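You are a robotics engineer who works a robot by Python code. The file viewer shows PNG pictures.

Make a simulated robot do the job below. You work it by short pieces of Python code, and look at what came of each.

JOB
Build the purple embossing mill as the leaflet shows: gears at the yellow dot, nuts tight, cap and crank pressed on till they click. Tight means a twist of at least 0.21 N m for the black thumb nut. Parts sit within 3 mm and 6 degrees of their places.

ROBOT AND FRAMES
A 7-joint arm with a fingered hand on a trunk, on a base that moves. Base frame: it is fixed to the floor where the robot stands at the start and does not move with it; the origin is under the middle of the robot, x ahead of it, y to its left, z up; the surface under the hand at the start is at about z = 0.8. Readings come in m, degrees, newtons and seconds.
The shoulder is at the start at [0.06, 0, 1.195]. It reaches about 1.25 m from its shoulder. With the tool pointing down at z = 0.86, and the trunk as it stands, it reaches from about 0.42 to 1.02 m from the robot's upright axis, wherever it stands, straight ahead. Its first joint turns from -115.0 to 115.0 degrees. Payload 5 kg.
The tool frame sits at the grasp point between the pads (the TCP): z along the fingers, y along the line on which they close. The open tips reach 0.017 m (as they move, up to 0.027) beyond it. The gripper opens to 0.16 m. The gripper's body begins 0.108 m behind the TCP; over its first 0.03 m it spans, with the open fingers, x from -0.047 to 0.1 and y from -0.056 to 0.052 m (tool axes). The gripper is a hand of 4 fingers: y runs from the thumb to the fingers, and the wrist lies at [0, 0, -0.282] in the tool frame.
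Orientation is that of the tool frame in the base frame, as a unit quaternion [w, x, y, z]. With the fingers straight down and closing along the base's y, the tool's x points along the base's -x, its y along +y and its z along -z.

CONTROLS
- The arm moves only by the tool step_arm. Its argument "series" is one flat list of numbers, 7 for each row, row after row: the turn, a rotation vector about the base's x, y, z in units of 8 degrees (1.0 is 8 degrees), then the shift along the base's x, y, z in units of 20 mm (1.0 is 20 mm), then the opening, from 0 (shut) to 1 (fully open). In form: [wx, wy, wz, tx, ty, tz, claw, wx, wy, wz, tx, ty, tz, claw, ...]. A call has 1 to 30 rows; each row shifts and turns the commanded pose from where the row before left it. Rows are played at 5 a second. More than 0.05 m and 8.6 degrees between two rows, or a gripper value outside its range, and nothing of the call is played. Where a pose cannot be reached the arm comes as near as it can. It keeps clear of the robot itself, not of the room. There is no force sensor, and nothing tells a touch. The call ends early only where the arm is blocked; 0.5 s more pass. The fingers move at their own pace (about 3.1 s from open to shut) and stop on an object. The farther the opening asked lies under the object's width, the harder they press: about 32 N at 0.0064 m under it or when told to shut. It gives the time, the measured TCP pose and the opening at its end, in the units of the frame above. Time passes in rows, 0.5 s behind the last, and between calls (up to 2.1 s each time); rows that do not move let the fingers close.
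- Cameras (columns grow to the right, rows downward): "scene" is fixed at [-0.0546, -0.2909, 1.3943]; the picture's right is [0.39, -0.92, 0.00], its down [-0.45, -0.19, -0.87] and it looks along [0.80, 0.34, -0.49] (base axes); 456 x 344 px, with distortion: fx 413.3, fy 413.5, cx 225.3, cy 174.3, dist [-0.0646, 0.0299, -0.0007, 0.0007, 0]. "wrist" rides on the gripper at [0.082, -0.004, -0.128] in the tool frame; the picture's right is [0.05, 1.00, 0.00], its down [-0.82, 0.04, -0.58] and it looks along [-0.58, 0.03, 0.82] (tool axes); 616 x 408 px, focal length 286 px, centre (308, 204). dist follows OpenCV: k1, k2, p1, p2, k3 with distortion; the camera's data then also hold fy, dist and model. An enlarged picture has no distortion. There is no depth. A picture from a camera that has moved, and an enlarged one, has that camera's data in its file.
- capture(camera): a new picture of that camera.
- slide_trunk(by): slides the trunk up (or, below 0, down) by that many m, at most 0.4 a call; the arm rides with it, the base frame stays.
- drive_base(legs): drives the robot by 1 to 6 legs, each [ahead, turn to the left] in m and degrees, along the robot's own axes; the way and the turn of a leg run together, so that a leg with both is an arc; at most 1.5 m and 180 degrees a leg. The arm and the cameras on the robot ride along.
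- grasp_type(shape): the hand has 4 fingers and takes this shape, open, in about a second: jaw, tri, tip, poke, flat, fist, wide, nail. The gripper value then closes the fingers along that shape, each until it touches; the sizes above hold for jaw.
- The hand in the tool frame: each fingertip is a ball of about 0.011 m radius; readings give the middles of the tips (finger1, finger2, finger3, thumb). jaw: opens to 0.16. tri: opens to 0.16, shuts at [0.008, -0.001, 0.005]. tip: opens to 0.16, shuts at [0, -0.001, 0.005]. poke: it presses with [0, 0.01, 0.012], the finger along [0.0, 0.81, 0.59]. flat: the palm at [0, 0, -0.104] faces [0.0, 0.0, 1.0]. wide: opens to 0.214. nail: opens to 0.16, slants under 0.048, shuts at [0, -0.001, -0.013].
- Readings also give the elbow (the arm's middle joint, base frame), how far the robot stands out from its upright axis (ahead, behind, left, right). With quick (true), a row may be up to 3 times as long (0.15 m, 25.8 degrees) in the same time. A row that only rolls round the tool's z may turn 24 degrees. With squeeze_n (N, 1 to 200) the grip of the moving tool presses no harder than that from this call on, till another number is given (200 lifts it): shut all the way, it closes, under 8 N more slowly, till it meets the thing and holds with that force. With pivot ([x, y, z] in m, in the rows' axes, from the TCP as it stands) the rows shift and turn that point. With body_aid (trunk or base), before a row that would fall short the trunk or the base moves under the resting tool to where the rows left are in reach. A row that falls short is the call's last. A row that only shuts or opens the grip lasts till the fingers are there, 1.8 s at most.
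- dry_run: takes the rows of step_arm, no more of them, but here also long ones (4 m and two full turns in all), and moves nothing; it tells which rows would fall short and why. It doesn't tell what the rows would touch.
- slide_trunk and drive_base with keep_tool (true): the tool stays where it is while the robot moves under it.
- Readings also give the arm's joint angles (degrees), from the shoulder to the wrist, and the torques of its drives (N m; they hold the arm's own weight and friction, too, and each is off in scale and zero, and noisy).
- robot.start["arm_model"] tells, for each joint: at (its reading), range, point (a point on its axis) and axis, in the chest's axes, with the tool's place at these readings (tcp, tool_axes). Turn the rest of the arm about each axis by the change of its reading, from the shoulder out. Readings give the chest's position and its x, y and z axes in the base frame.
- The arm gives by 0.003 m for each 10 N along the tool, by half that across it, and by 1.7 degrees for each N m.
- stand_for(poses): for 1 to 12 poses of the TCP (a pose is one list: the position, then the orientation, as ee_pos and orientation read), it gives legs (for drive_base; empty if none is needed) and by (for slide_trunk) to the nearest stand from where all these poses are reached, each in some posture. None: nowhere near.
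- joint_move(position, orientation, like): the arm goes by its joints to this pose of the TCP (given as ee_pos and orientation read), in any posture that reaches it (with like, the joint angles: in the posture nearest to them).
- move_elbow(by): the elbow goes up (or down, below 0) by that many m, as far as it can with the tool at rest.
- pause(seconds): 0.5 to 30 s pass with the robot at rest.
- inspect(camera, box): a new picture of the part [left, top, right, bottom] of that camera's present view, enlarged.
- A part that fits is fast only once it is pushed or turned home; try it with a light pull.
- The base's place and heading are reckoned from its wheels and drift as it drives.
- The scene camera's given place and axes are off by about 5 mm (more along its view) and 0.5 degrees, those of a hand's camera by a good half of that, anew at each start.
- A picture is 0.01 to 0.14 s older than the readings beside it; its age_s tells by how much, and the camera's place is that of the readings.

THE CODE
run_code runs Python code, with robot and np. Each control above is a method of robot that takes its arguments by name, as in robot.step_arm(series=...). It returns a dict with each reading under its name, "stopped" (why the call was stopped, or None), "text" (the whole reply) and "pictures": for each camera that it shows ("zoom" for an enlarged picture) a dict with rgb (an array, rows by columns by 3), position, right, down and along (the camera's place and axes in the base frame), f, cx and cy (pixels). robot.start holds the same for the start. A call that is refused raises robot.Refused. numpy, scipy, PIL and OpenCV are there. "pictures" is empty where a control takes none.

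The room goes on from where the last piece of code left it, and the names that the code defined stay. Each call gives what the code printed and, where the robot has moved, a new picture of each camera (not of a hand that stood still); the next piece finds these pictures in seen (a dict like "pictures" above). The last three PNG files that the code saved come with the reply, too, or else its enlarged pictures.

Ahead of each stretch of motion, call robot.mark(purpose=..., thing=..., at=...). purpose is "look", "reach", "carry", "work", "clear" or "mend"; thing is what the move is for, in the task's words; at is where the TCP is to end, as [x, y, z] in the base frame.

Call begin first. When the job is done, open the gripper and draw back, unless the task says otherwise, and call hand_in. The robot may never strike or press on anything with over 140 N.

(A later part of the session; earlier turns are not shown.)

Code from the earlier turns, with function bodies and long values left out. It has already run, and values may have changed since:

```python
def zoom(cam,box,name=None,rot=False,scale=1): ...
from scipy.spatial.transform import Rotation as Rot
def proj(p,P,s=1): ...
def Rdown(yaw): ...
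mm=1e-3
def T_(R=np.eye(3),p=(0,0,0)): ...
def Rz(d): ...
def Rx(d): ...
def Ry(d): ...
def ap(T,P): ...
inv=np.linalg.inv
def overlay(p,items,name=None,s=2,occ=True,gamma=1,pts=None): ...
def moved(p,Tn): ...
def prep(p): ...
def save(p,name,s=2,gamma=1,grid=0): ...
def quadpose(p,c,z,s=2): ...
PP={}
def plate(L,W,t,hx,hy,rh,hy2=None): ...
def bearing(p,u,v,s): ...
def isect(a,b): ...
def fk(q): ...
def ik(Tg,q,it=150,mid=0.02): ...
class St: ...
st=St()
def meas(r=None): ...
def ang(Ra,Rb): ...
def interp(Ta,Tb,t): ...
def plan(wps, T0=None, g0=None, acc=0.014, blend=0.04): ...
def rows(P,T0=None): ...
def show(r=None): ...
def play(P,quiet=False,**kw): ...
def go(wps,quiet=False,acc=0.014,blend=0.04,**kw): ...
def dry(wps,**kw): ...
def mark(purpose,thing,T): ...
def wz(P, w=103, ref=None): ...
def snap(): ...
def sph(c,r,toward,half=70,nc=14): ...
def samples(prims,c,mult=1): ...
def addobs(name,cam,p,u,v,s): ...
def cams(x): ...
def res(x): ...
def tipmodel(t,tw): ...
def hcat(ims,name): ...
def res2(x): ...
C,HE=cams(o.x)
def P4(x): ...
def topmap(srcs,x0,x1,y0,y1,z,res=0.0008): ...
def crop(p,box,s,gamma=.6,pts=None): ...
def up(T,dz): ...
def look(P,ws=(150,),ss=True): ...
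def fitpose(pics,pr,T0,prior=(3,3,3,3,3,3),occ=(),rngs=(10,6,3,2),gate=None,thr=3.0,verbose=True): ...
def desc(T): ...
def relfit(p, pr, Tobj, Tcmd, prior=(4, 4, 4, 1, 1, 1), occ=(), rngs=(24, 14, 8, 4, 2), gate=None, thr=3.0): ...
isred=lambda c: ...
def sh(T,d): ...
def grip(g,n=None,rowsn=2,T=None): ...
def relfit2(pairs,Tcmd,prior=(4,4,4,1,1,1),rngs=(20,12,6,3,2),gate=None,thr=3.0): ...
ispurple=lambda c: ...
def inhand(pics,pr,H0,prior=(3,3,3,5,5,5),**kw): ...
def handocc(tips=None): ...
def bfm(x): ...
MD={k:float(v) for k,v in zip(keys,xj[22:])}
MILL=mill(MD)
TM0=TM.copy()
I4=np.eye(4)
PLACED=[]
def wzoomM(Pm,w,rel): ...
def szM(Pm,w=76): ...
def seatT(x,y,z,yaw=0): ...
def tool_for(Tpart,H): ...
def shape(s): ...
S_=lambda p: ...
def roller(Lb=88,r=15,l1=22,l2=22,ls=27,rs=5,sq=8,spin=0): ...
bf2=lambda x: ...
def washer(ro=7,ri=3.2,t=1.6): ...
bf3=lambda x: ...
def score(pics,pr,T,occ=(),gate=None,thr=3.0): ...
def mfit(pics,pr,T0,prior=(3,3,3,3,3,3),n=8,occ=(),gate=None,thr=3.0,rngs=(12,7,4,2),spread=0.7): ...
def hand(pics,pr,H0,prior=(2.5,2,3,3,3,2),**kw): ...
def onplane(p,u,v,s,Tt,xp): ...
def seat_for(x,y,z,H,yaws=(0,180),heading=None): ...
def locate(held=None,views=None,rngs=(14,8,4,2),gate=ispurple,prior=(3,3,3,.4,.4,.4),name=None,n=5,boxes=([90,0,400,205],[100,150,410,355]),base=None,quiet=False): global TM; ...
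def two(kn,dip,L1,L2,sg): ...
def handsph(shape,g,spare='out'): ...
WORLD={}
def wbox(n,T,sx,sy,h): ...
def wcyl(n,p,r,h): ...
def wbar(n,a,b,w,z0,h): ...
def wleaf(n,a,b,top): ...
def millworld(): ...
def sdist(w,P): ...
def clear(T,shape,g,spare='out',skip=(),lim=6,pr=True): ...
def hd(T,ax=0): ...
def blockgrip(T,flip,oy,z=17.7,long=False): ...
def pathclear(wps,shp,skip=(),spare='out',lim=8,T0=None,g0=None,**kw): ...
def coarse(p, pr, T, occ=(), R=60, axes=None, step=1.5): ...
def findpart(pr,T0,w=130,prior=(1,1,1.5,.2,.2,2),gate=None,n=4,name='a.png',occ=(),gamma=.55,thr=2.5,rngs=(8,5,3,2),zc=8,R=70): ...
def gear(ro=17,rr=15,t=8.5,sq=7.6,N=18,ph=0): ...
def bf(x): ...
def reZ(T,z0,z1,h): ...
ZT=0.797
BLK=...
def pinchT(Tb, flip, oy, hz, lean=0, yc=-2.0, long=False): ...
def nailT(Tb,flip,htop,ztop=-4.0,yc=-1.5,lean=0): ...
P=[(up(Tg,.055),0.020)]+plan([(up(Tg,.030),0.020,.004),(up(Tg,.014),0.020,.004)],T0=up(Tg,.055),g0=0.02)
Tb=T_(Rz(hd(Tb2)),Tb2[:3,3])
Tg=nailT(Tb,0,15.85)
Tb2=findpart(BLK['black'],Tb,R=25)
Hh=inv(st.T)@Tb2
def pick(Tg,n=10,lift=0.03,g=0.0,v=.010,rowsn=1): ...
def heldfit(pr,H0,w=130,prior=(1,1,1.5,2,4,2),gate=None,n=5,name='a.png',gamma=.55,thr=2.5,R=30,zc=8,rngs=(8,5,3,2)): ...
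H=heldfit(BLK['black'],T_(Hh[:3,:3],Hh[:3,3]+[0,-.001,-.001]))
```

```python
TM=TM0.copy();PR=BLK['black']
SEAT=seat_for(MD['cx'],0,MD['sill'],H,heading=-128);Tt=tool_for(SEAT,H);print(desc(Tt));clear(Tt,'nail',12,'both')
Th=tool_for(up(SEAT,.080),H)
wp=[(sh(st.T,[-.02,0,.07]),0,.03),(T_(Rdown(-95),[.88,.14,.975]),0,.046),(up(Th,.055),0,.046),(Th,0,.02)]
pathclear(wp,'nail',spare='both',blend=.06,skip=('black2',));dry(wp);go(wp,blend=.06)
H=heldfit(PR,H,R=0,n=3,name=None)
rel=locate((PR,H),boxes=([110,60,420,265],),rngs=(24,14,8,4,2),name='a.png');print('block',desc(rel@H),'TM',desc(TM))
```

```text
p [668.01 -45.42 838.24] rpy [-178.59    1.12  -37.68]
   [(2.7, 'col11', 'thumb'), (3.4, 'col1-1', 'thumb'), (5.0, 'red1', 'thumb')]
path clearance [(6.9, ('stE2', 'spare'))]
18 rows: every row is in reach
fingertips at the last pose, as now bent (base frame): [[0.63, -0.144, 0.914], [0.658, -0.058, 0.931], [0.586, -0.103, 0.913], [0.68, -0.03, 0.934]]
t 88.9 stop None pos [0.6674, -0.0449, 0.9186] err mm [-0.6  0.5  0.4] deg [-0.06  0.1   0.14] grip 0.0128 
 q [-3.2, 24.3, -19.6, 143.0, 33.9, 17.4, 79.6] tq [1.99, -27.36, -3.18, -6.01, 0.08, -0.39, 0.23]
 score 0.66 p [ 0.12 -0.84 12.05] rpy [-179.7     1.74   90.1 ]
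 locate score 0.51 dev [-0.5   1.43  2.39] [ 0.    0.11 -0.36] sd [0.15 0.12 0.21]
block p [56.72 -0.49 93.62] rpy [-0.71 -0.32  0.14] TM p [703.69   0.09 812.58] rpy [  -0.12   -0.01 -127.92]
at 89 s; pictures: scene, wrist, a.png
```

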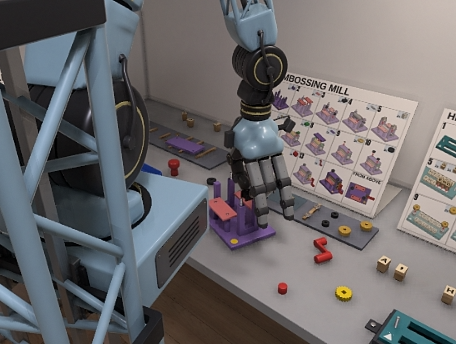

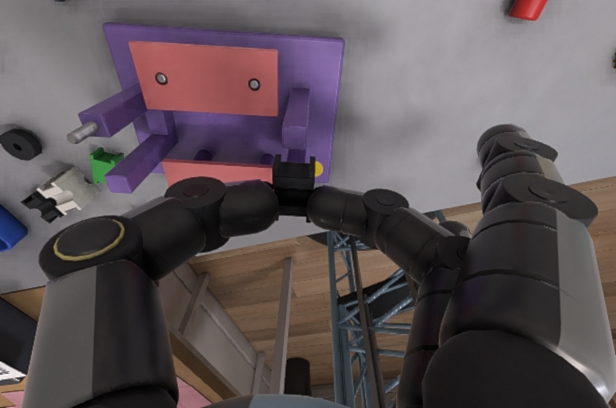

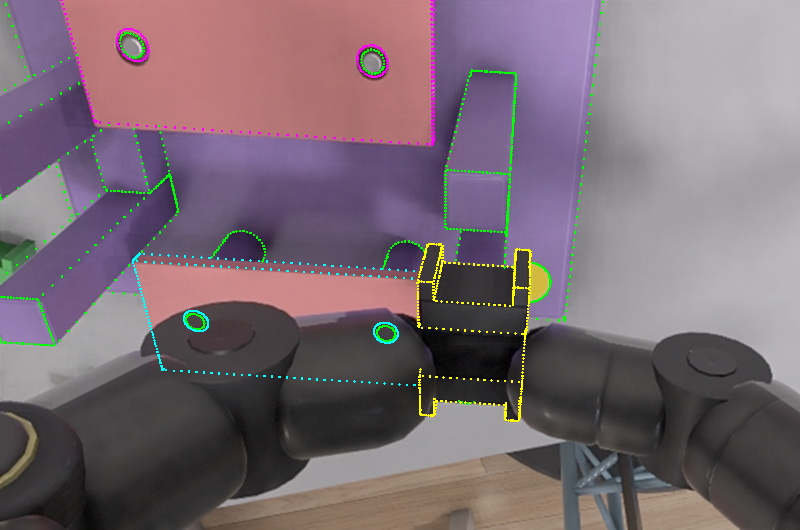

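```python
go([(tool_for(up(SEAT,.073),H),0,.004),(tool_for(up(SEAT,.0665),H),0,.003)],blend=.002)
H=heldfit(PR,H,R=0,n=3,name=None,w=103)
rel=locate((PR,H),boxes=([60,10,370,215],[240,75,380,168]),n=3,name=None);print('block',desc(rel@H),'TM',desc(TM))
overlay(moved(st.ph,rel@HE),[(MILL,I4),(PR,rel@H)],'a.png',s=1.3,gamma=.55)
Ls=szM((55,0,85));overlay(Ls,[(MILL,I4),(PR,rel@H)],'b.png',gamma=.55)
```

```text
t 90.0 stop None pos [0.6694, -0.044, 0.9083] err mm [0.3 0.5 1.3] deg [-0.14  0.1   0.37] grip 0.0128 
 q [-0.5, 25.4, -16.5, 143.3, 36.5, 14.8, 77.2] tq [2.5, -29.21, -1.74, -6.43, 0.12, -0.21, -0.06]
 score 0.69 p [ 0.28 -0.73 11.65] rpy [179.98   1.39  89.56]
 locate score 0.45 dev [ 1.21 -1.32 -1.35] [-0.19  0.11 -0.19] sd [0.07 0.05 0.12]
block p [54.14  1.4  84.17] rpy [-0.19  0.17  0.72] TM p [702.13   0.08 811.37] rpy [  -0.23    0.17 -128.11]
at 90 s; pictures: scene, wrist, a.png, b.png
```

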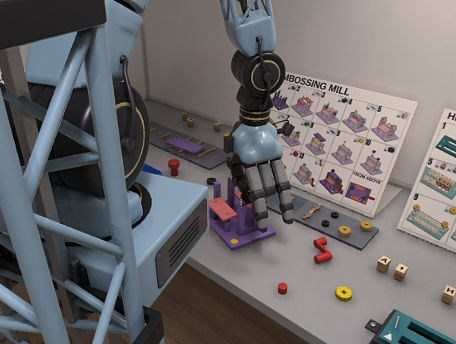

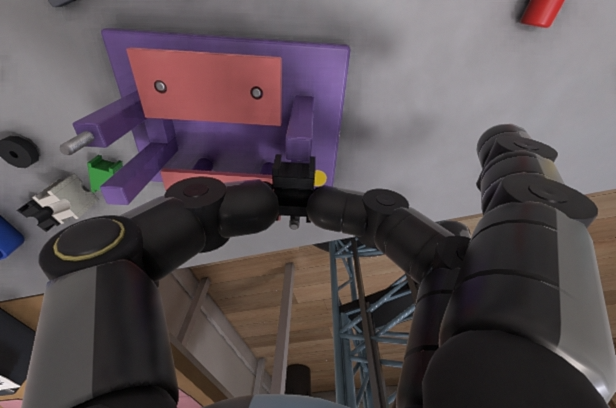

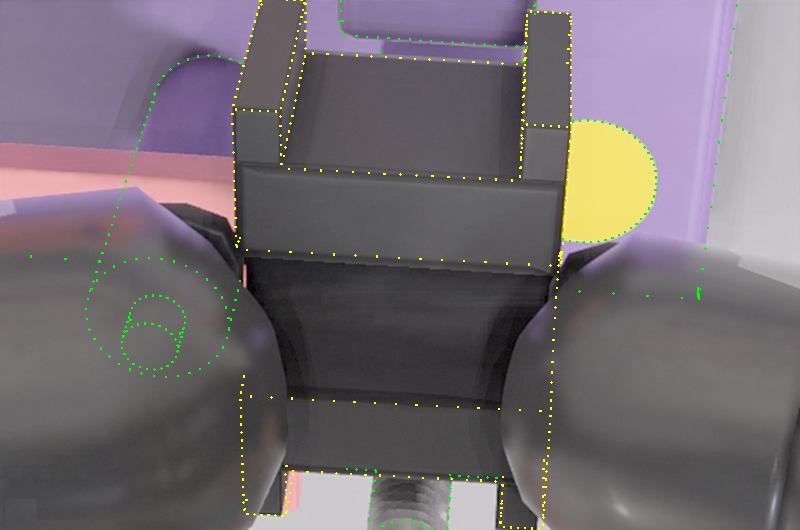

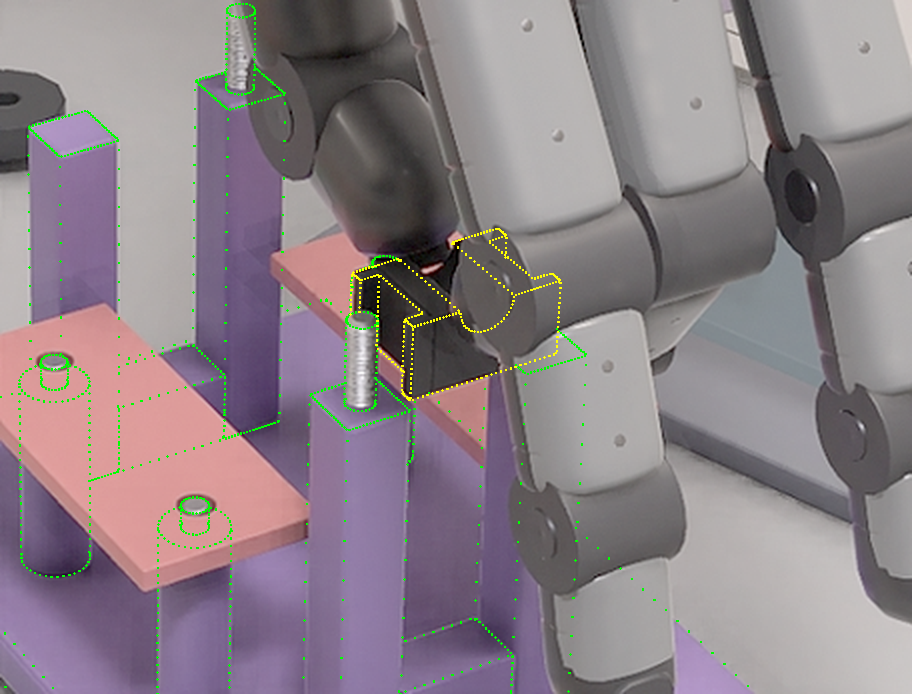

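```python
def check(pr,boxes=([60,10,370,215],[240,75,380,168]),w=103,zc=8,img=None,gate=None,n=2):
    global H
    H=heldfit(pr,H,R=0,n=n,name=None,w=w,zc=zc,gate=gate)
    rel=locate((pr,H),boxes=boxes,n=n);print('PART',desc(rel@H))
    if img: overlay(moved(st.ph,rel@HE),[(MILL,I4),(pr,rel@H)],img,s=1.1,gamma=.55)
    return rel
go([(tool_for(up(SEAT,.0652),H),0,.002)])
rel=check(PR,img='a.png')
```

```text
t 90.8 stop None pos [0.6686, -0.0441, 0.9058] err mm [1.3 0.4 1.9] deg [0.26 0.24 0.01] grip 0.0128 
 q [0.0, 25.7, -16.0, 143.5, 37.4, 14.2, 77.4] tq [1.29, -28.25, -3.03, -6.17, 0.17, -0.29, 0.31]
 score 0.70 p [ 0.25 -0.73 11.64] rpy [179.85   1.36  89.56]
 locate score 0.43 dev [ 0.24  0.22 -0.51] [ 0.29 -0.31  0.24] sd [0.07 0.05 0.1 ]
PART p [55.44  0.15 81.62] rpy [-0.45  0.32 -0.23]
at 91 s; pictures: scene, wrist, a.png
```

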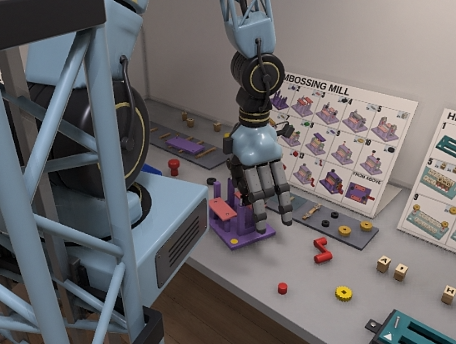

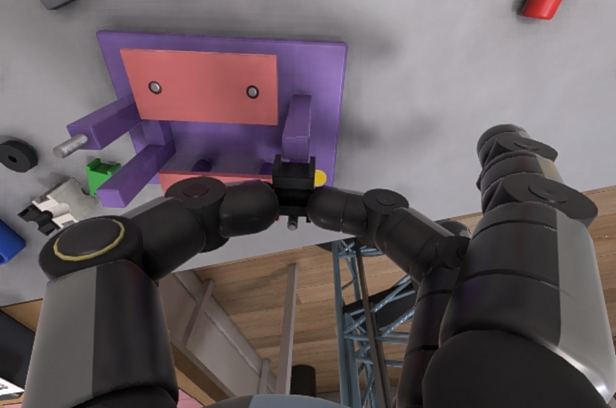

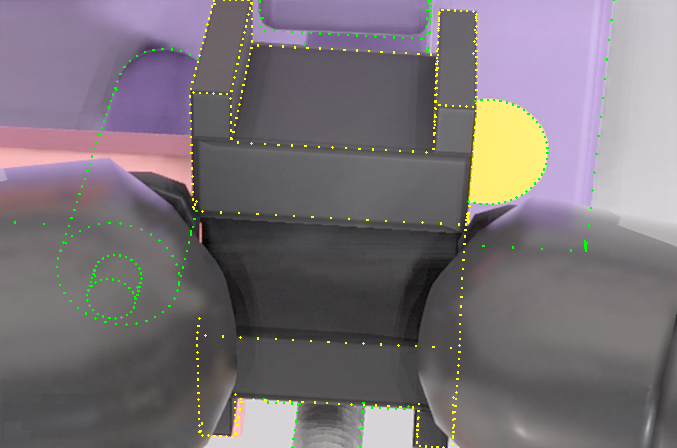

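```python
Ta=tool_for(up(SEAT,.0645),H)
go([(Ta,0,.002),(up(Ta,-.012),0,.003)],blend=.0005)
rel=check(PR,img='a.png')
```

```text
t 92.4 stop None pos [0.6675, -0.0445, 0.8916] err mm [ 0.2 -0.4  0.9] deg [0.35 0.17 0.04] grip 0.0128 
 q [2.4, 27.4, -13.0, 143.7, 39.2, 11.6, 75.6] tq [2.23, -29.49, -3.47, -6.92, 0.07, -1.29, 0.09]
 score 0.46 p [ 0.6  -1.14 11.14] rpy [-177.99   -0.27   89.3 ]
 locate score 0.42 dev [-0.56  0.27  0.59] [0.06 0.17 0.14] sd [0.07 0.04 0.13]
PART p [55.08 -0.19 68.31] rpy [2.33 1.69 0.12]
at 92 s; pictures: scene, wrist, a.png
```

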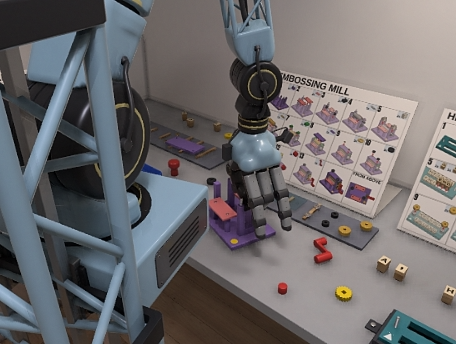

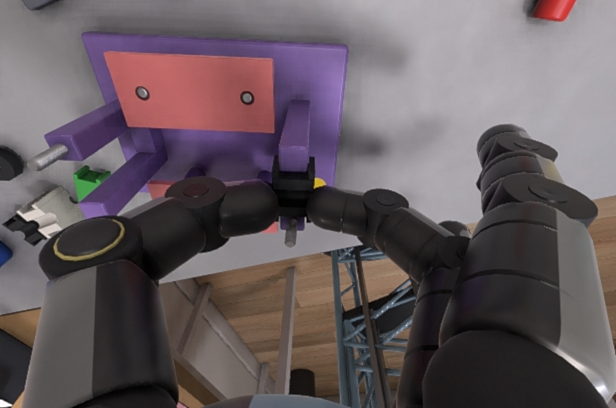

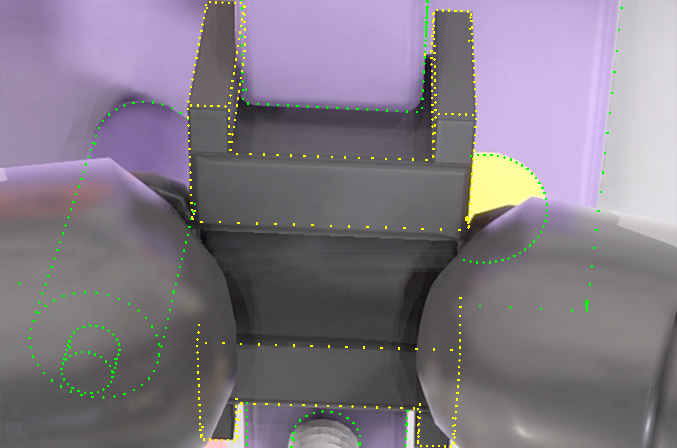

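```python
H=T_(Rot.from_euler('xyz',[179.85,1.36,89.56],degrees=True).as_matrix(),np.array([.25,-.73,11.64])*mm)
cur=st.rel@H;print(desc(cur))
dz=MD['sill']*mm-cur[2,3]
Tn=sh(st.T,TM0[:3,:3]@np.r_[np.array([MD['cx']*mm,0])-cur[:2,3],dz])
go([(up(Tn,.006),0,.008),(Tn,0,.003)])
rel=locate((PR,H),boxes=([30,0,370,225],[240,40,400,146]),n=3,name='a.png');print('PART',desc(rel@H))
```

```text
p [55.48 -0.54 67.79] rpy [ 0.17  0.07 -0.14]
t 94.2 stop None pos [0.6669, -0.0445, 0.8397] err mm [-0.9 -0.2  0.9] deg [ 0.21  0.1  -0.11] grip 0.0128 
 q [13.5, 34.7, -0.9, 142.8, 43.4, 2.6, 70.7] tq [1.86, -33.43, -1.62, -4.48, 0.08, -0.83, 0.11]
 locate score 0.41 dev [ 0.78  0.61 -0.88] [-0.53  0.19 -0.15] sd [0.07 0.05 0.16]
PART p [55.84  0.88 16.76] rpy [ 0.36 -0.46 -0.  ]
at 94 s; pictures: scene, wrist, a.png
```

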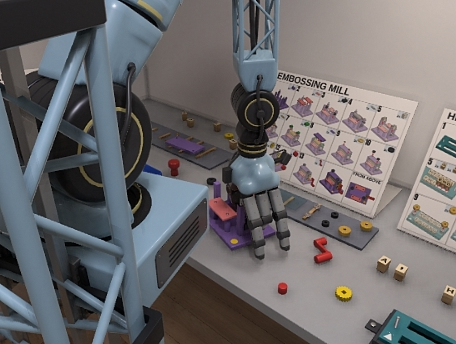

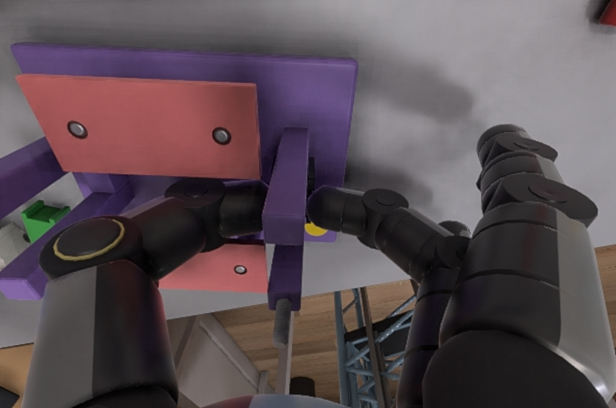

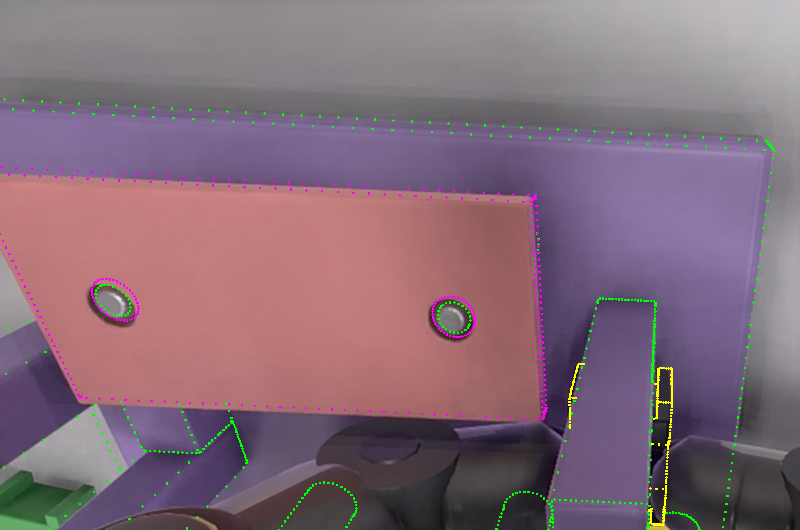

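```python
PLACED.append(('black2',PR,SEAT));WORLD.pop('black2')
def nailT(Tb,flip,htop,ztop=-4.0,yc=-1.5,lean=0,roll=0,dyaw=0):
    R=Rdown(hd(Tb)+(180 if flip else 0)+dyaw)@Ry(lean)@Rx(roll)
    return T_(R,ap(Tb,np.array([0,0,htop])*mm)-R@(np.array([0,yc,ztop])*mm))
def best(k,htop,g,dyaws,gone=(),ztop=-4,leans=(0,10,-10,20,-20),rolls=(0,-4),top=4):
    out=[]
    for flip in (0,1):
        for dy in dyaws:
            for lean in leans:
                for roll in rolls:
                    T=nailT(PP[k],flip,htop,ztop,lean=lean,roll=roll,dyaw=dy);c=clear(T,'nail',g,'out',skip=(k,)+tuple(gone),lim=12,pr=False)
                    out.append((min(c[0][0] if c else 12,8)-abs(lean)*.1-abs(roll)*.3-abs((dy+45)%90-45)*.15,round(hd(T,1)),dy,lean,roll,c[:2]))
    out.sort(reverse=True);seen_={}
    for o in out:
        key=round((o[1]-hd(PP[k]))/90)%4
        if key not in seen_: seen_[key]=1;print(k,o[1:])
best('black1',15.85,24,(90,80,100,0))
for k,h,gone in (('white1',30.9,('black1',)),('white2',30.9,('black1',)),('white1',30.9,('black1','white2')),('white2',30.9,('black1','white1')),('green1',15.85,('black1','white1','white2')),('green2',15.85,('black1','white1','white2'))):
    print('gone',gone);best(k,h,20,(0,),gone)
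```

```text
black1 (173, 90, 10, -4, [(10.1, 'white2', 'spare'), (10.4, 'table', 'thumb')])
black1 (-18, 80, 20, -4, [(8.0, 'nut1', 'spare'), (8.3, 'stampR', 'spare')])
black1 (-96, 0, 0, -4, [(-7.9, 'white1', 'finger'), (-5.3, 'tray2', 'thumb')])
black1 (84, 0, 0, 0, [(-13.7, 'white1', 'thumb'), (2.1, 'tray2', 'finger')])
gone ('black1',)
white1 (76, 0, 0, -4, [(10.4, 'green1', 'thumb')])
white1 (-104, 0, 0, 0, [(-3.8, 'col-1-1', 'spare'), (-0.9, 'red-1', 'spare')])
gone ('black1',)
white2 (-113, 0, 0, 0, [])
white2 (67, 0, -10, 0, [(10.7, 'tray3', 'spare')])
gone ('black1', 'white2')
white1 (76, 0, 0, -4, [(10.4, 'green1', 'thumb')])
white1 (-104, 0, 0, 0, [(-3.8, 'col-1-1', 'spare'), (-0.9, 'red-1', 'spare')])
gone ('black1', 'white1')
white2 (-113, 0, 0, 0, [])
white2 (67, 0, -10, 0, [(10.7, 'tray3', 'spare')])
gone ('black1', 'white1', 'white2')
green1 (38, 0, 0, 0, [(6.1, 'base', 'thumb'), (12.0, 'red-1', 'thumb')])
green1 (-143, 0, 20, -4, [(-1.2, 'red-1', 'spare'), (10.1, 'table', 'thumb')])
gone ('black1', 'white1', 'white2')
green2 (67, 0, 0, 0, [])
green2 (-115, 0, 20, -4, [(7.5, 'red-1', 'spare'), (10.1, 'table', 'thumb')])
at 94 s; pictures: none, as the robot has not moved
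```

```python
mark('clear','black block',up(st.T,.1))
res_=[]
for x_ in np.arange(.68,.72,.005):
    for y_ in np.arange(.22,.275,.01):
        for dy in (-10,0,10,20,30):
            Tn=T_(Rz(hd(PP['black1'])+dy),[x_,y_,ZT])
            w=('b',Tn,np.array([.0105,.016,.008]));cs=ap(Tn,[[a*.0105,b*.016,.008] for a in(1,0,-1) for b in (1,0,-1)])
            d0=min(sdist(v,cs).min() for n,v in WORLD.items() if n not in('black1','table'))*1000
            c1=clear(nailT(Tn,0,15.85,-2.5,dyaw=-90),'nail',30,'out',skip=('black1',),lim=9,pr=False)
            for flip in (0,1):
                c2=clear(nailT(Tn,flip,15.85),'nail',20,'out',skip=('black1',),lim=9,pr=False)
                res_.append((min(d0,c1[0][0] if c1 else 9,c2[0][0] if c2 else 9),-np.hypot(x_-PP['black1'][0,3],y_-PP['black1'][1,3]),round(x_,3),round(y_,3),dy,flip,c1[:1],c2[:1]))
res_.sort(reverse=True);print(PP['black1'][:3,3])
for f in (0,1): print([r for r in res_ if r[5]==f][:3])
Tl=nailT(PP['black1'],0,15.85,-2.5,dyaw=-90,lean=5,roll=-2);print(hd(Tl,1));clear(Tl,'nail',30,skip=('black1',),lim=10)
```

```text
[0.7422 0.2288 0.797 ]
[(6.6, np.float64(-0.04368524201185663), np.float64(0.7), np.float64(0.24), 0, 0, [], [(6.6, 'base', 'spare')]), (5.3, np.float64(-0.03224452053054093), np.float64(0.71), np.float64(0.23), 0, 0, [], [(5.3, 'base', 'spare')]), (5.0, np.float64(-0.05900145806279619), np.float64(0.7), np.float64(0.27), -10, 0, [], [(5.0, 'green2', 'spare')])]
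[(9, np.float64(-0.04725100631311063), np.float64(0.7), np.float64(0.25), 10, 1, [], []), (9, np.float64(-0.05176750540940771), np.float64(0.695), np.float64(0.25), 10, 1, [], []), (9, np.float64(-0.05660505140250466), np.float64(0.695), np.float64(0.26), 10, 1, [], [])]
173.43411746714276
   [(6.6, 'white2', 'spare')]
at 94 s; pictures: none, as the robot has not moved
```

```python
grip(0.022,rowsn=1)
Tr_=up(st.T,.085);Tpre=up(Tl,.022)
mark('reach','black block',Tl)
wp=[(Tr_,0.022,.02),(T_(Rdown(-150),[.69,.06,.955]),0.030,.046),(up(Tl,.10),0.030,.046),(Tpre,0.030,.02)]
w=pathclear(wp,'nail',blend=.02);r=dry(wp)
if 'every row' in r['text']:
    go(wp,blend=.02);Tb=findpart(BLK['black'],PP['black1']);print(desc(PP['black1']))
```

```text
t 95.7 stop None pos [0.6669, -0.0445, 0.8398] err mm [-0.9 -0.2  1. ] deg [ 0.21  0.1  -0.11] grip 0.0223 
 q [13.5, 34.7, -0.9, 142.8, 43.4, 2.6, 70.7] tq [2.31, -31.0, -2.11, -3.68, 0.01, -0.44, 0.24]
 tips [0.0002, 0.0211, -0.0119] [0.0002, -0.0242, -0.0139]
path clearance [(5.9, ('red-1', 'thumb')), (6.7, ('red1', 'thumb')), (7.1, ('col1-1', 'thumb')), (7.6, ('col11', 'thumb'))]
16 rows: every row is in reach
fingertips at the last pose, as now bent (base frame): [[0.616, 0.214, 0.853], [0.72, 0.233, 0.846], [0.622, 0.274, 0.849], [0.765, 0.228, 0.846]]
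t 99.7 stop None pos [0.7403, 0.2291, 0.8339] err mm [-0.3  0.3  1.5] deg [-0.08 -0.24  0.16] grip 0.029 
 q [-57.0, 47.8, -38.2, 126.6, 56.5, 29.3, 160.3] tq [2.37, -37.81, -9.02, -5.55, 0.05, -0.41, 0.2]
 score 0.72 p [741.34 228.77 798.99] rpy [ -0.11  -0.24 -97.11]
p [742.22 228.79 796.99] rpy [ -0.04  -0.03 -96.39]
at 100 s; pictures: scene, wrist, a.png
```

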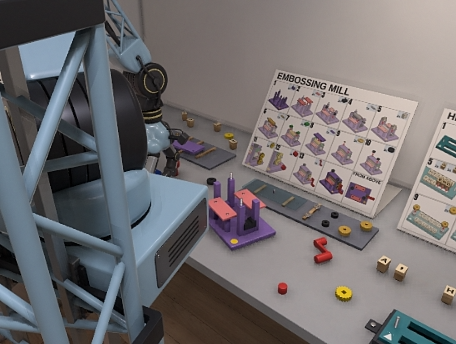

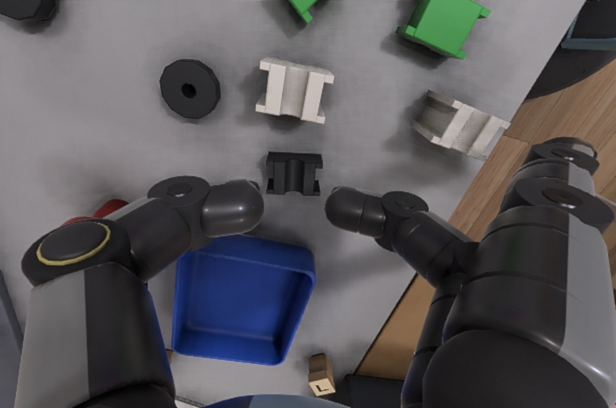

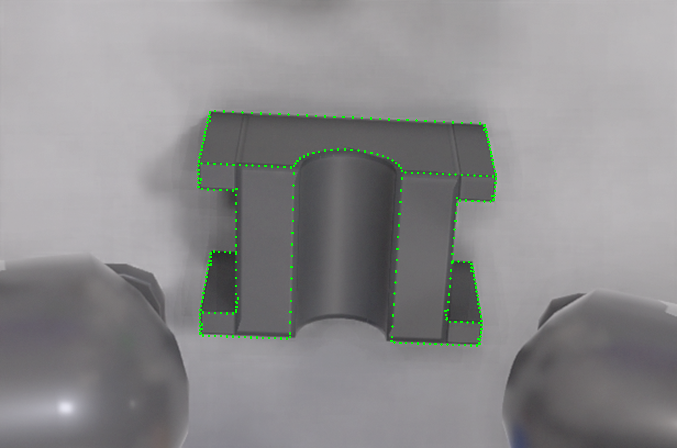

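```python
WB=dict(C=st.T.copy(),a=prep(zoom('wrist',[140,30,360,176])),b=prep(zoom('wrist',[270,0,530,172])))
Tb=T_(Rz(hd(Tb)),Tb[:3,3]);Tl=nailT(Tb,0,15.85,-3.0,dyaw=-90,lean=5,roll=-2)
go([(Tl,0.030,.006)])
Tb2=findpart(BLK['black'],Tb,R=25,name=None);Hh=inv(st.T)@Tb2;c=ap(Hh,[0,0,.01585])*1000;print('top centre in tool',c)
mark('carry','black block',[.70,.24,.81])
d=(c-[0,-1.5,-3.0])*mm
pick(st.T@T_(p=d) if np.abs(d).max()>.0005 else st.T,lift=.008,v=.005)
H=heldfit(BLK['black'],Hh,R=20);print(ap(H,[0,0,.01585])*1000)
```

```text
t 100.8 stop None pos [0.7394, 0.2298, 0.8122] err mm [-0.3  1.1  0.3] deg [-0.02 -0.36 -0.02] grip 0.029 
 q [-55.4, 49.5, -35.9, 126.1, 59.0, 27.7, 159.4] tq [0.97, -37.94, -9.16, -4.67, -0.09, -0.12, 0.11]
 score 0.74 p [741.2 228.6 798.8] rpy [  0.    -0.1  -96.74]
top centre in tool [ 0.1464 -1.39   -2.8008]
t 102.5 stop None pos [0.7387, 0.2309, 0.8218] err mm [-1.   2.2  1.9] deg [-0.02 -0.36 -0.02] grip 0.0186 
 q [-56.2, 48.7, -36.9, 126.5, 58.1, 28.3, 160.2] tq [1.01, -37.07, -8.79, -5.31, -0.14, -0.15, 0.14]
 tips [[0.0299, 0.1035, 0.0001], [0.0001, 0.0201, -0.0114], [-0.0298, 0.1041, -0.0002], [0.0009, -0.0238, -0.0148]]
 score 0.64 p [-1.04  0.44 12.7 ] rpy [-178.27   -6.38   -1.  ]
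[ 0.729   0.8843 -3.0483]
at 103 s; pictures: scene, wrist, a.png
```

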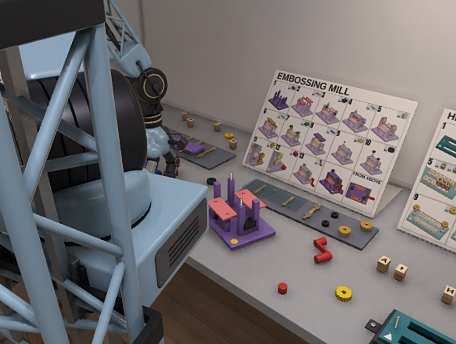

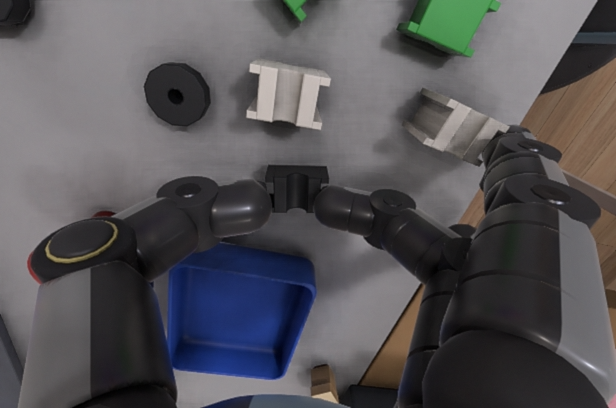

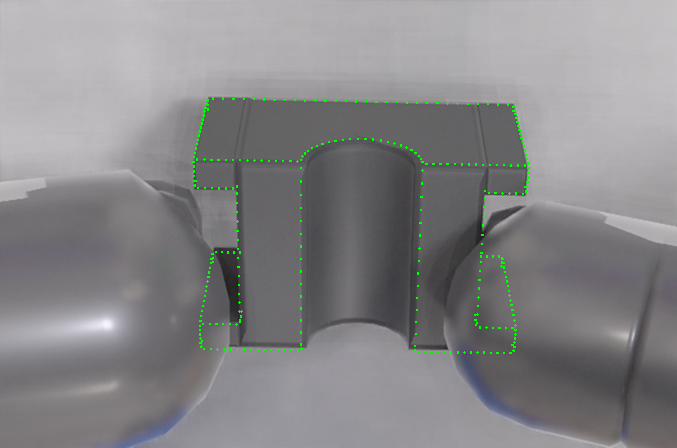

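```python
Wn=prep(zoom('wrist',[380,50,580,182]))
Tc=WB['C']@HE
for k,p in (('white1','a'),('white2','b'),('green2','b')):
    q=moved(WB[p],Tc);T=coarse(q,BLK[k[:-1]],up(PP[k],.002),R=40,axes=[(1,0,0),(0,1,0)]);PP[k+'c']=mfit([q],BLK[k[:-1]],T,(1,1,1,.2,.2,2),n=3,thr=2.5,rngs=(8,5,3,2))
q=moved(Wn,st.T@HE);T=coarse(q,BLK['white'],PP['white2c'],R=50,axes=[(1,0,0),(0,1,0)]);T=mfit([q],BLK['white'],T,(2,2,1,4,4,6),n=6,thr=2.5)
overlay(q,[(BLK['white'],T),(BLK['white'],PP['white2c'])],'a.png',s=1.3,gamma=.7,occ=False)
```

```text
score 0.65 p [737.26 179.99 799.05] rpy [  -0.11    0.07 -104.37]
 score 0.68 p [653.08 203.14 799.42] rpy [  -0.21   -0.34 -113.3 ]
 score 0.75 p [666.04 156.29 799.28] rpy [   0.01    0.29 -113.96]
 score 0.48 p [660.18 201.06 798.33] rpy [  -0.64   -0.92 -115.87]
at 103 s; pictures: a.png
```

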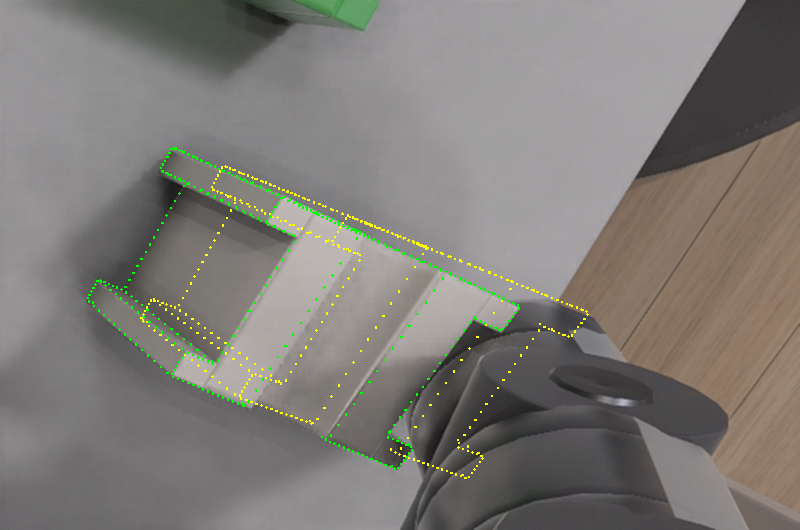

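```python
PP['white2']=T_(Rz(hd(T)),[T[0,3],T[1,3],ZT])
for k in ('white1','green2'): PP[k]=T_(Rz(hd(PP[k+'c'])),[*PP[k+'c'][:2,3],ZT])
for k in ('white1','white2','green2'): WORLD[k]=(WORLD[k][0],PP[k],WORLD[k][2])
res_=[]
for x_ in np.arange(.66,.73,.01):
    for y_ in np.arange(.23,.32,.01):
        for dy in (-30,-20,-10,0,10,20):
            Tn=T_(Rz(hd(PP['black1'])+dy),[x_,y_,ZT]);cs=ap(Tn,[[a*.0105,b*.016,.008] for a in(1,0,-1) for b in (1,0,-1)])
            d0=min(sdist(v,cs).min() for n,v in WORLD.items() if n not in('black1','table'))*1000
            if d0<8: continue
            c1=clear(nailT(Tn,0,15.85,-2.5,dyaw=-90,roll=-4),'nail',30,'both',skip=('black1','table'),lim=9,pr=False)
            if c1 and c1[0][0]<5: continue
            for flip in (0,1):
                T=nailT(Tn,flip,15.85,roll=-2);c2=clear(T,'nail',20,'out',skip=('black1',),lim=9,pr=False)+clear(up(T,.012),'nail',12,'both',skip=('black1','table'),lim=9,pr=False);c2.sort()
                res_.append((min(d0,c1[0][0] if c1 else 9,c2[0][0] if c2 else 9),-round(float(np.hypot(x_-PP['black1'][0,3],y_-PP['black1'][1,3])),3),round(float(x_),3),round(float(y_),3),dy,flip,c1[:1],c2[:1]))
res_.sort(reverse=True)
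for f in (0,1):
    for r in [r for r in res_ if r[5]==f][:4]: print(r)
```

```text
(9, -0.092, 0.66, 0.27, -30, 0, [], [])
(8.1, -0.116, 0.66, 0.31, -30, 0, [], [(8.1, 'white2', 'spare')])
(6.9, -0.083, 0.67, 0.27, -30, 0, [], [(6.9, 'white2', 'finger')])
(6.0, -0.088, 0.66, 0.26, -30, 0, [], [(6.0, 'white2', 'finger')])
(9, -0.032, 0.71, 0.23, -10, 1, [], [])
(9, -0.103, 0.66, 0.29, 20, 1, [], [])
(9, -0.103, 0.66, 0.29, -10, 1, [], [])
(9, -0.103, 0.66, 0.29, -20, 1, [], [])
at 103 s; pictures: none, as the robot has not moved
```

```python
Tn=T_(Rz(hd(Tb)-7),[.709,.232,Tb[2,3]])
print('cross',end='');clear(nailT(Tn,1,15.85,roll=-2),'nail',20,'out',skip=('black1',),lim=12)
Tset=Tn@inv(H);Tset=Tset@T_(p=[0,0,.012])@T_(Rx(-2))@T_(p=[0,0,-.012]);Tset=up(Tset,.0003)
print(desc(Tset),desc(st.T));clear(Tset,'nail',18,'inn',skip=('black1',),lim=8)
wp=[(up(Tset,.008),0,.012),(Tset,0,.004)];r=dry(wp)
if 'every row' in r['text']:
    go(wp,blend=.004);grip(0.030,rowsn=1)
    Tb2=findpart(BLK['black'],Tn,R=30)
```

```text
cross   [(3.4, 'tray3', 'spare'), (8.9, 'white2', 'thumb'), (10.1, 'white1', 'thumb')]
p [710.27 232.05 811.98] rpy [ 176.37   -6.41 -104.93] p [739.71 228.72 819.9 ] rpy [178.    -5.   -97.11]
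   [(1.6, 'table', 'spare')]
6 rows: every row is in reach
fingertips at the last pose, as now bent (base frame): [[0.606, 0.23, 0.819], [0.692, 0.239, 0.825], [0.623, 0.287, 0.813], [0.735, 0.228, 0.825]]
t 104.4 stop None pos [0.7104, 0.2337, 0.8122] err mm [0.1 1.6 0.2] deg [ 0.19 -0.08 -0.1 ] grip 0.0186 
 q [-60.6, 51.3, -40.3, 127.9, 62.4, 32.6, 165.5] tq [1.75, -37.3, -9.67, -3.97, -0.03, -0.31, 0.12]
t 105.9 stop None pos [0.7106, 0.2339, 0.8114] err mm [ 0.3  1.8 -0.6] deg [ 0.2  -0.07  0.06] grip 0.0292 
 q [-60.6, 51.3, -40.2, 127.8, 62.4, 32.6, 165.5] tq [1.6, -37.39, -9.13, -4.97, -0.13, -0.25, 0.04]
 tips [-0.0002, 0.0251, -0.0111] [0.0003, -0.0284, -0.0141]
 score 0.72 p [709.01 232.15 799.2 ] rpy [  -0.01   -0.32 -104.23]
at 106 s; pictures: scene, wrist, a.png
```

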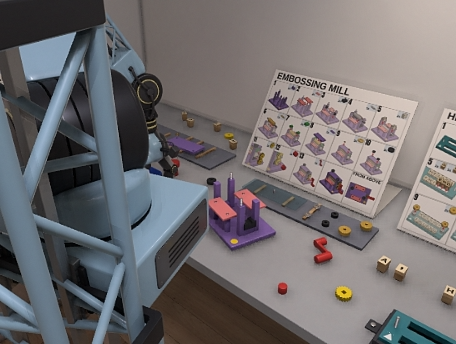

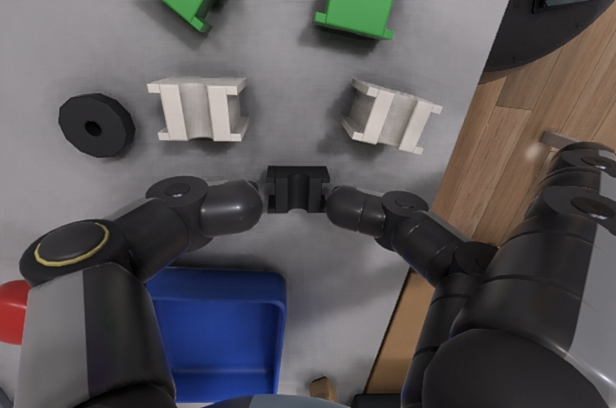

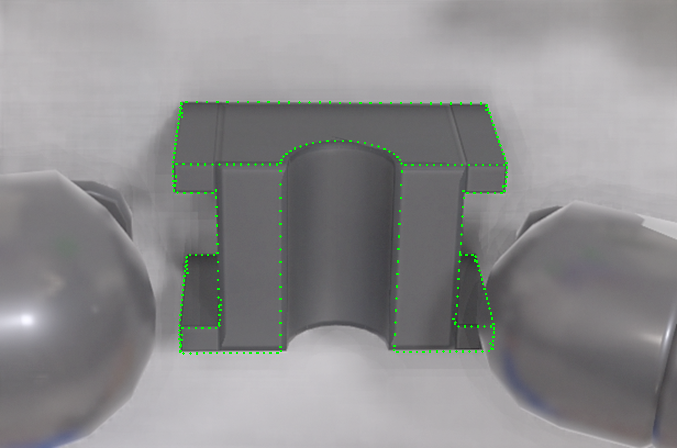

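```python
Tb=T_(Rz(hd(Tb2)),Tb2[:3,3]);PP['black1']=T_(Tb[:3,:3],[*Tb[:2,3],ZT]);WORLD['black1']=(WORLD['black1'][0],PP['black1'],WORLD['black1'][2])
for flip in (0,1):
    for lean,roll in ((0,-3),(8,-3),(-8,-3)):
        T=nailT(PP['black1'],flip,15.85,lean=lean,roll=roll);print(flip,lean,end='');clear(T,'nail',20,'out',skip=('black1','table'),lim=12);print('      lifted',end='');clear(up(T,.02),'nail',12,'both',skip=('black1','table'),lim=8)
```

```text
0 0   [(4.6, 'tray2', 'thumb'), (5.1, 'tray3', 'thumb'), (7.3, 'base', 'spare'), (10.9, 'white2', 'finger')]
      lifted   [(5.0, 'green2', 'spare'), (5.5, 'green1', 'spare')]
0 8   [(5.8, 'tray2', 'thumb'), (6.4, 'tray3', 'thumb'), (8.4, 'white2', 'finger'), (11.4, 'base', 'spare')]
      lifted   [(0.9, 'green2', 'spare')]
0 -8   [(3.0, 'base', 'spare'), (3.1, 'tray2', 'thumb'), (3.9, 'tray3', 'thumb'), (9.4, 'white1', 'finger')]
      lifted   [(1.8, 'green1', 'spare')]
1 0   [(3.7, 'tray3', 'spare'), (8.8, 'white2', 'thumb'), (10.1, 'white1', 'thumb')]
      lifted   [(5.8, 'tray3', 'spare')]
1 8   [(4.3, 'tray3', 'spare'), (7.8, 'white1', 'thumb'), (10.4, 'white2', 'thumb'), (10.8, 'tray2', 'finger')]
      lifted   [(3.7, 'tray3', 'spare')]
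1 -8   [(4.0, 'tray3', 'spare'), (7.2, 'white2', 'thumb')]
      lifted   []
at 106 s; pictures: none, as the robot has not moved
```

```python
Tg=nailT(Tb,0,15.85,-4.3,lean=2,roll=-3);mark('reach','black block',Tg)
wp=[(up(st.T,.035),0.030,.02),(up(interp(st.T,Tg,.5),.06),0.024,.046),(up(Tg,.04),0.020,.046),(up(Tg,.014),0.020,.01)]
w=pathclear(wp,'nail',blend=.012,skip=('black1',));r=dry(wp)
if 'every row' in r['text'] and min(w.values(),default=9)>2:
    go(wp,blend=.012);Tb2=findpart(BLK['black'],Tb,R=50)
```

```text
path clearance []
18 rows: every row is in reach
fingertips at the last pose, as now bent (base frame): [[0.708, 0.105, 0.847], [0.703, 0.208, 0.838], [0.649, 0.119, 0.846], [0.716, 0.259, 0.838]]
t 109.9 stop None pos [0.71, 0.2321, 0.8253] err mm [1.3 1.7 0.5] deg [0.04 0.23 0.02] grip 0.0202 
 q [-43.0, 40.8, -18.6, 132.5, 43.9, 12.4, 89.2] tq [1.48, -35.53, -5.14, -5.05, 0.12, -0.56, 0.03]
 score 0.61 p [708.1  231.93 798.67] rpy [   0.07    0.21 -104.4 ]
at 110 s; pictures: scene, wrist, a.png
```

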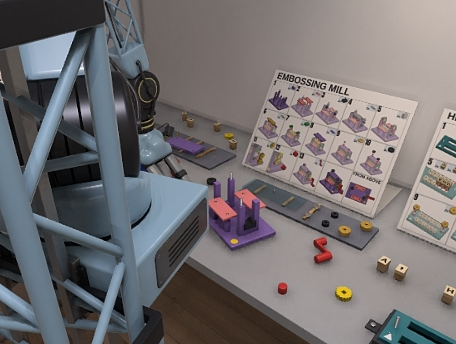

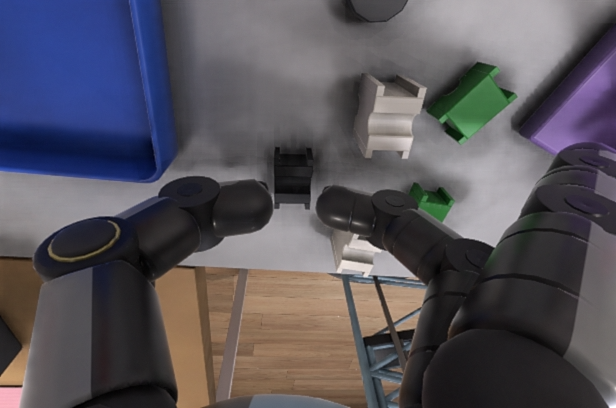

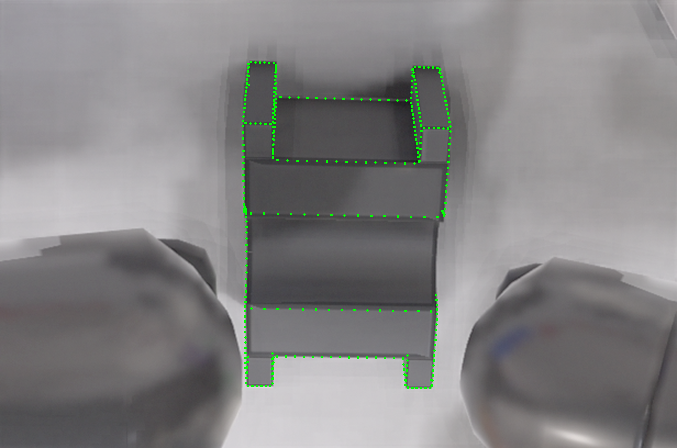

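```python
def downpick(Tg,n=10,lift=0.045,v=.016,vd=.005):
    P=plan([(Tg,st.g,vd)]);P+=[(Tg,st.g)]+[(Tg,0.0)]+plan([(up(Tg,lift),0,v)],T0=Tg,g0=0)
    r=play(P,squeeze_n=n);print(' tips',r['fingertips']);return r
Tb=T_(Rz(hd(Tb2)),Tb2[:3,3]);Tg=nailT(Tb,0,15.85,-4.5,lean=2,roll=-3)
downpick(Tg);mark('carry','black block',ap(TM0,[-.055,0,.03]))
H=heldfit(BLK['black'],inv(Tg)@Tb,R=25);print(ap(H,[0,0,.01585])*1000)
```

```text
t 113.1 stop None pos [0.7082, 0.2308, 0.855] err mm [ 0.4  0.6 -0.1] deg [0.03 0.12 0.32] grip 0.0111 
 q [-47.1, 37.6, -23.5, 133.2, 41.7, 16.1, 91.3] tq [0.94, -35.35, -5.1, -4.99, -0.02, -0.26, 0.14]
 tips [[0.0294, 0.1071, -0.0005], [0.0005, 0.0169, -0.0114], [-0.0295, 0.0975, 0.0043], [0.0, -0.0206, -0.013]]
 score 0.70 p [-0.11 -1.19 12.52] rpy [178.07   0.56  90.25]
[ 0.419  -1.3438 -3.3249]
at 113 s; pictures: scene, wrist, a.png
```

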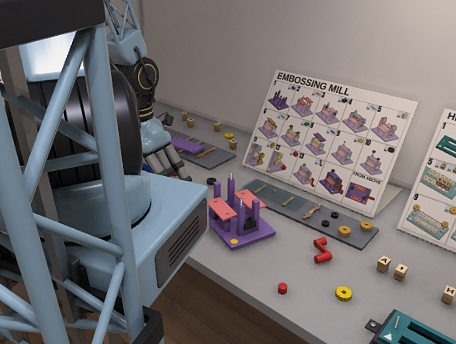

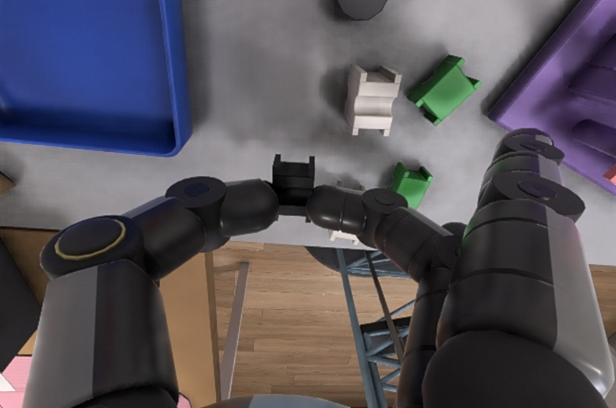

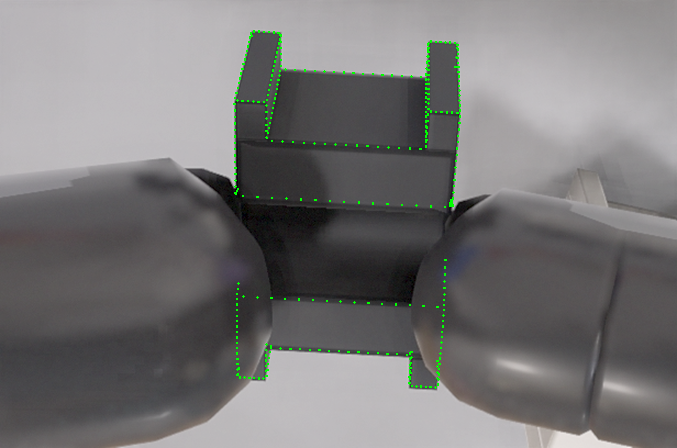

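```python
WORLD.pop('black1');TM=sh(TM0,[0,0,.0008])
SEAT=seat_for(-MD['cx'],0,MD['sill'],H,heading=52);Tt=tool_for(SEAT,H);print(desc(Tt));clear(Tt,'nail',12,'both');clear(Tt,'nail',22,'out')
Th=tool_for(up(SEAT,.074),H)
wp=[(T_(Rdown(-85),[.715,.22,.945]),0,.04),(T_(Rdown(-10),[.73,.13,.97]),0,.046),(up(Th,.045),0,.046),(Th,0,.015)]
w=pathclear(wp,'nail',spare='both',blend=.03);r=dry(wp)
if 'every row' in r['text'] and min(w.values(),default=9)>2:
    go(wp,blend=.03)
    H=heldfit(PR,H,R=0,n=3,name=None,w=103)
    rel=locate((PR,H),boxes=([60,10,370,215],[240,75,380,168]),rngs=(24,14,8,4,2),name='a.png');print('block',desc(rel@H),'TM',desc(TM))
```

```text
p [737.05  44.11 839.37] rpy [-179.45   -1.93  142.69]
   [(2.5, 'col-11', 'thumb'), (3.8, 'col-1-1', 'thumb'), (4.6, 'red1', 'thumb')]
   [(4.6, 'red1', 'thumb')]
path clearance []
25 rows: every row is in reach
fingertips at the last pose, as now bent (base frame): [[0.779, 0.148, 0.915], [0.748, 0.057, 0.925], [0.82, 0.104, 0.908], [0.726, 0.029, 0.927]]
t 118.6 stop None pos [0.7361, 0.0437, 0.9157] err mm [-1.  -0.4  2.3] deg [-0.25 -0.1  -0.03] grip 0.0112 
 q [4.2, 27.2, 4.2, 134.2, -4.1, 20.5, -49.4] tq [0.77, -30.87, -0.7, -7.71, 0.11, -0.35, 0.08]
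 score 0.53 p [-0.35 -1.66 12.49] rpy [178.24  -6.99  90.05]
 locate score 0.40 dev [-0.01 -0.22 -0.54] [ 0.22 -0.01 -0.15] sd [0.08 0.06 0.11]
block p [-54.54   0.27  90.46] rpy [   0.18    7.76 -179.39] TM p [702.54   0.05 810.22] rpy [  -0.      0.22 -127.72]
at 119 s; pictures: scene, wrist, a.png
```

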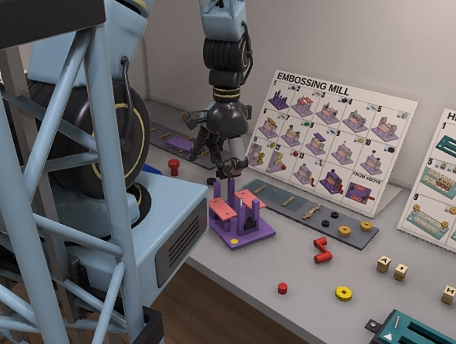

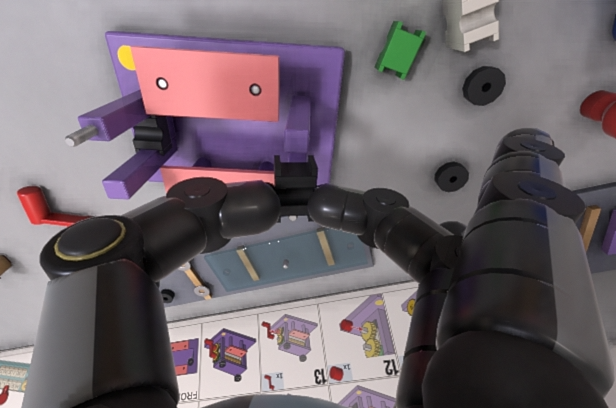

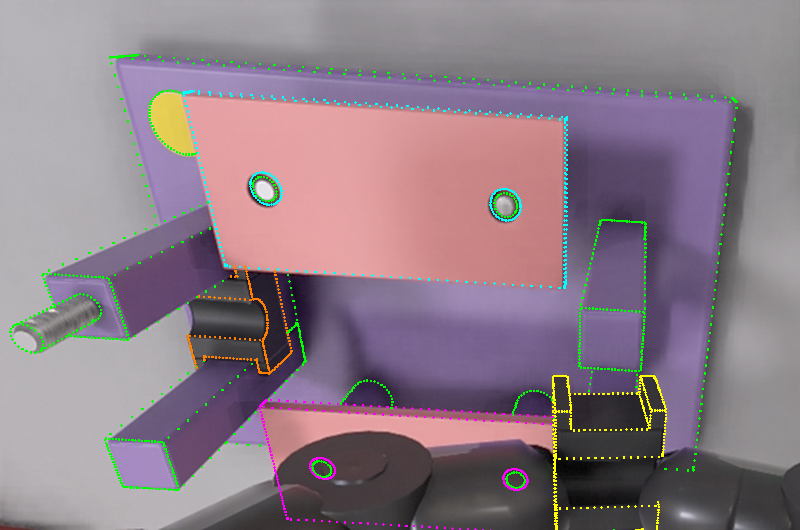

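```python
H=heldfit(PR,H,R=0,n=10,name='a.png',w=103,prior=(1,1,1.5,3,6,2))
Ls=szM((-55,0,95));Ps=mfit([Ls],PR,rel@H,(.7,.7,.7,3,5,2),occ=[(MILL,I4),(handocc(),rel)],thr=2.5,rngs=(6,3,2));print(desc(rel@H))
im=overlay(Ls,[(PR,rel@H),(MILL,I4)],s=4,gamma=.5);u=proj(Ls,np.array([-.055,0,.095]),4)[0];im.crop((int(u[0]-400),int(u[1]-350),int(u[0]+400),int(u[1]+250))).save('b.png')
```

```text
score 0.69 p [ 0.02 -1.9  11.72] rpy [177.75  -7.51  90.88]
 score 0.66 p [-54.86  -0.28  91.18] rpy [ -0.     8.53 179.35]
p [-54.3   -0.06  91.25] rpy [ -0.31   8.31 179.8 ]
at 119 s; pictures: a.png, b.png
```

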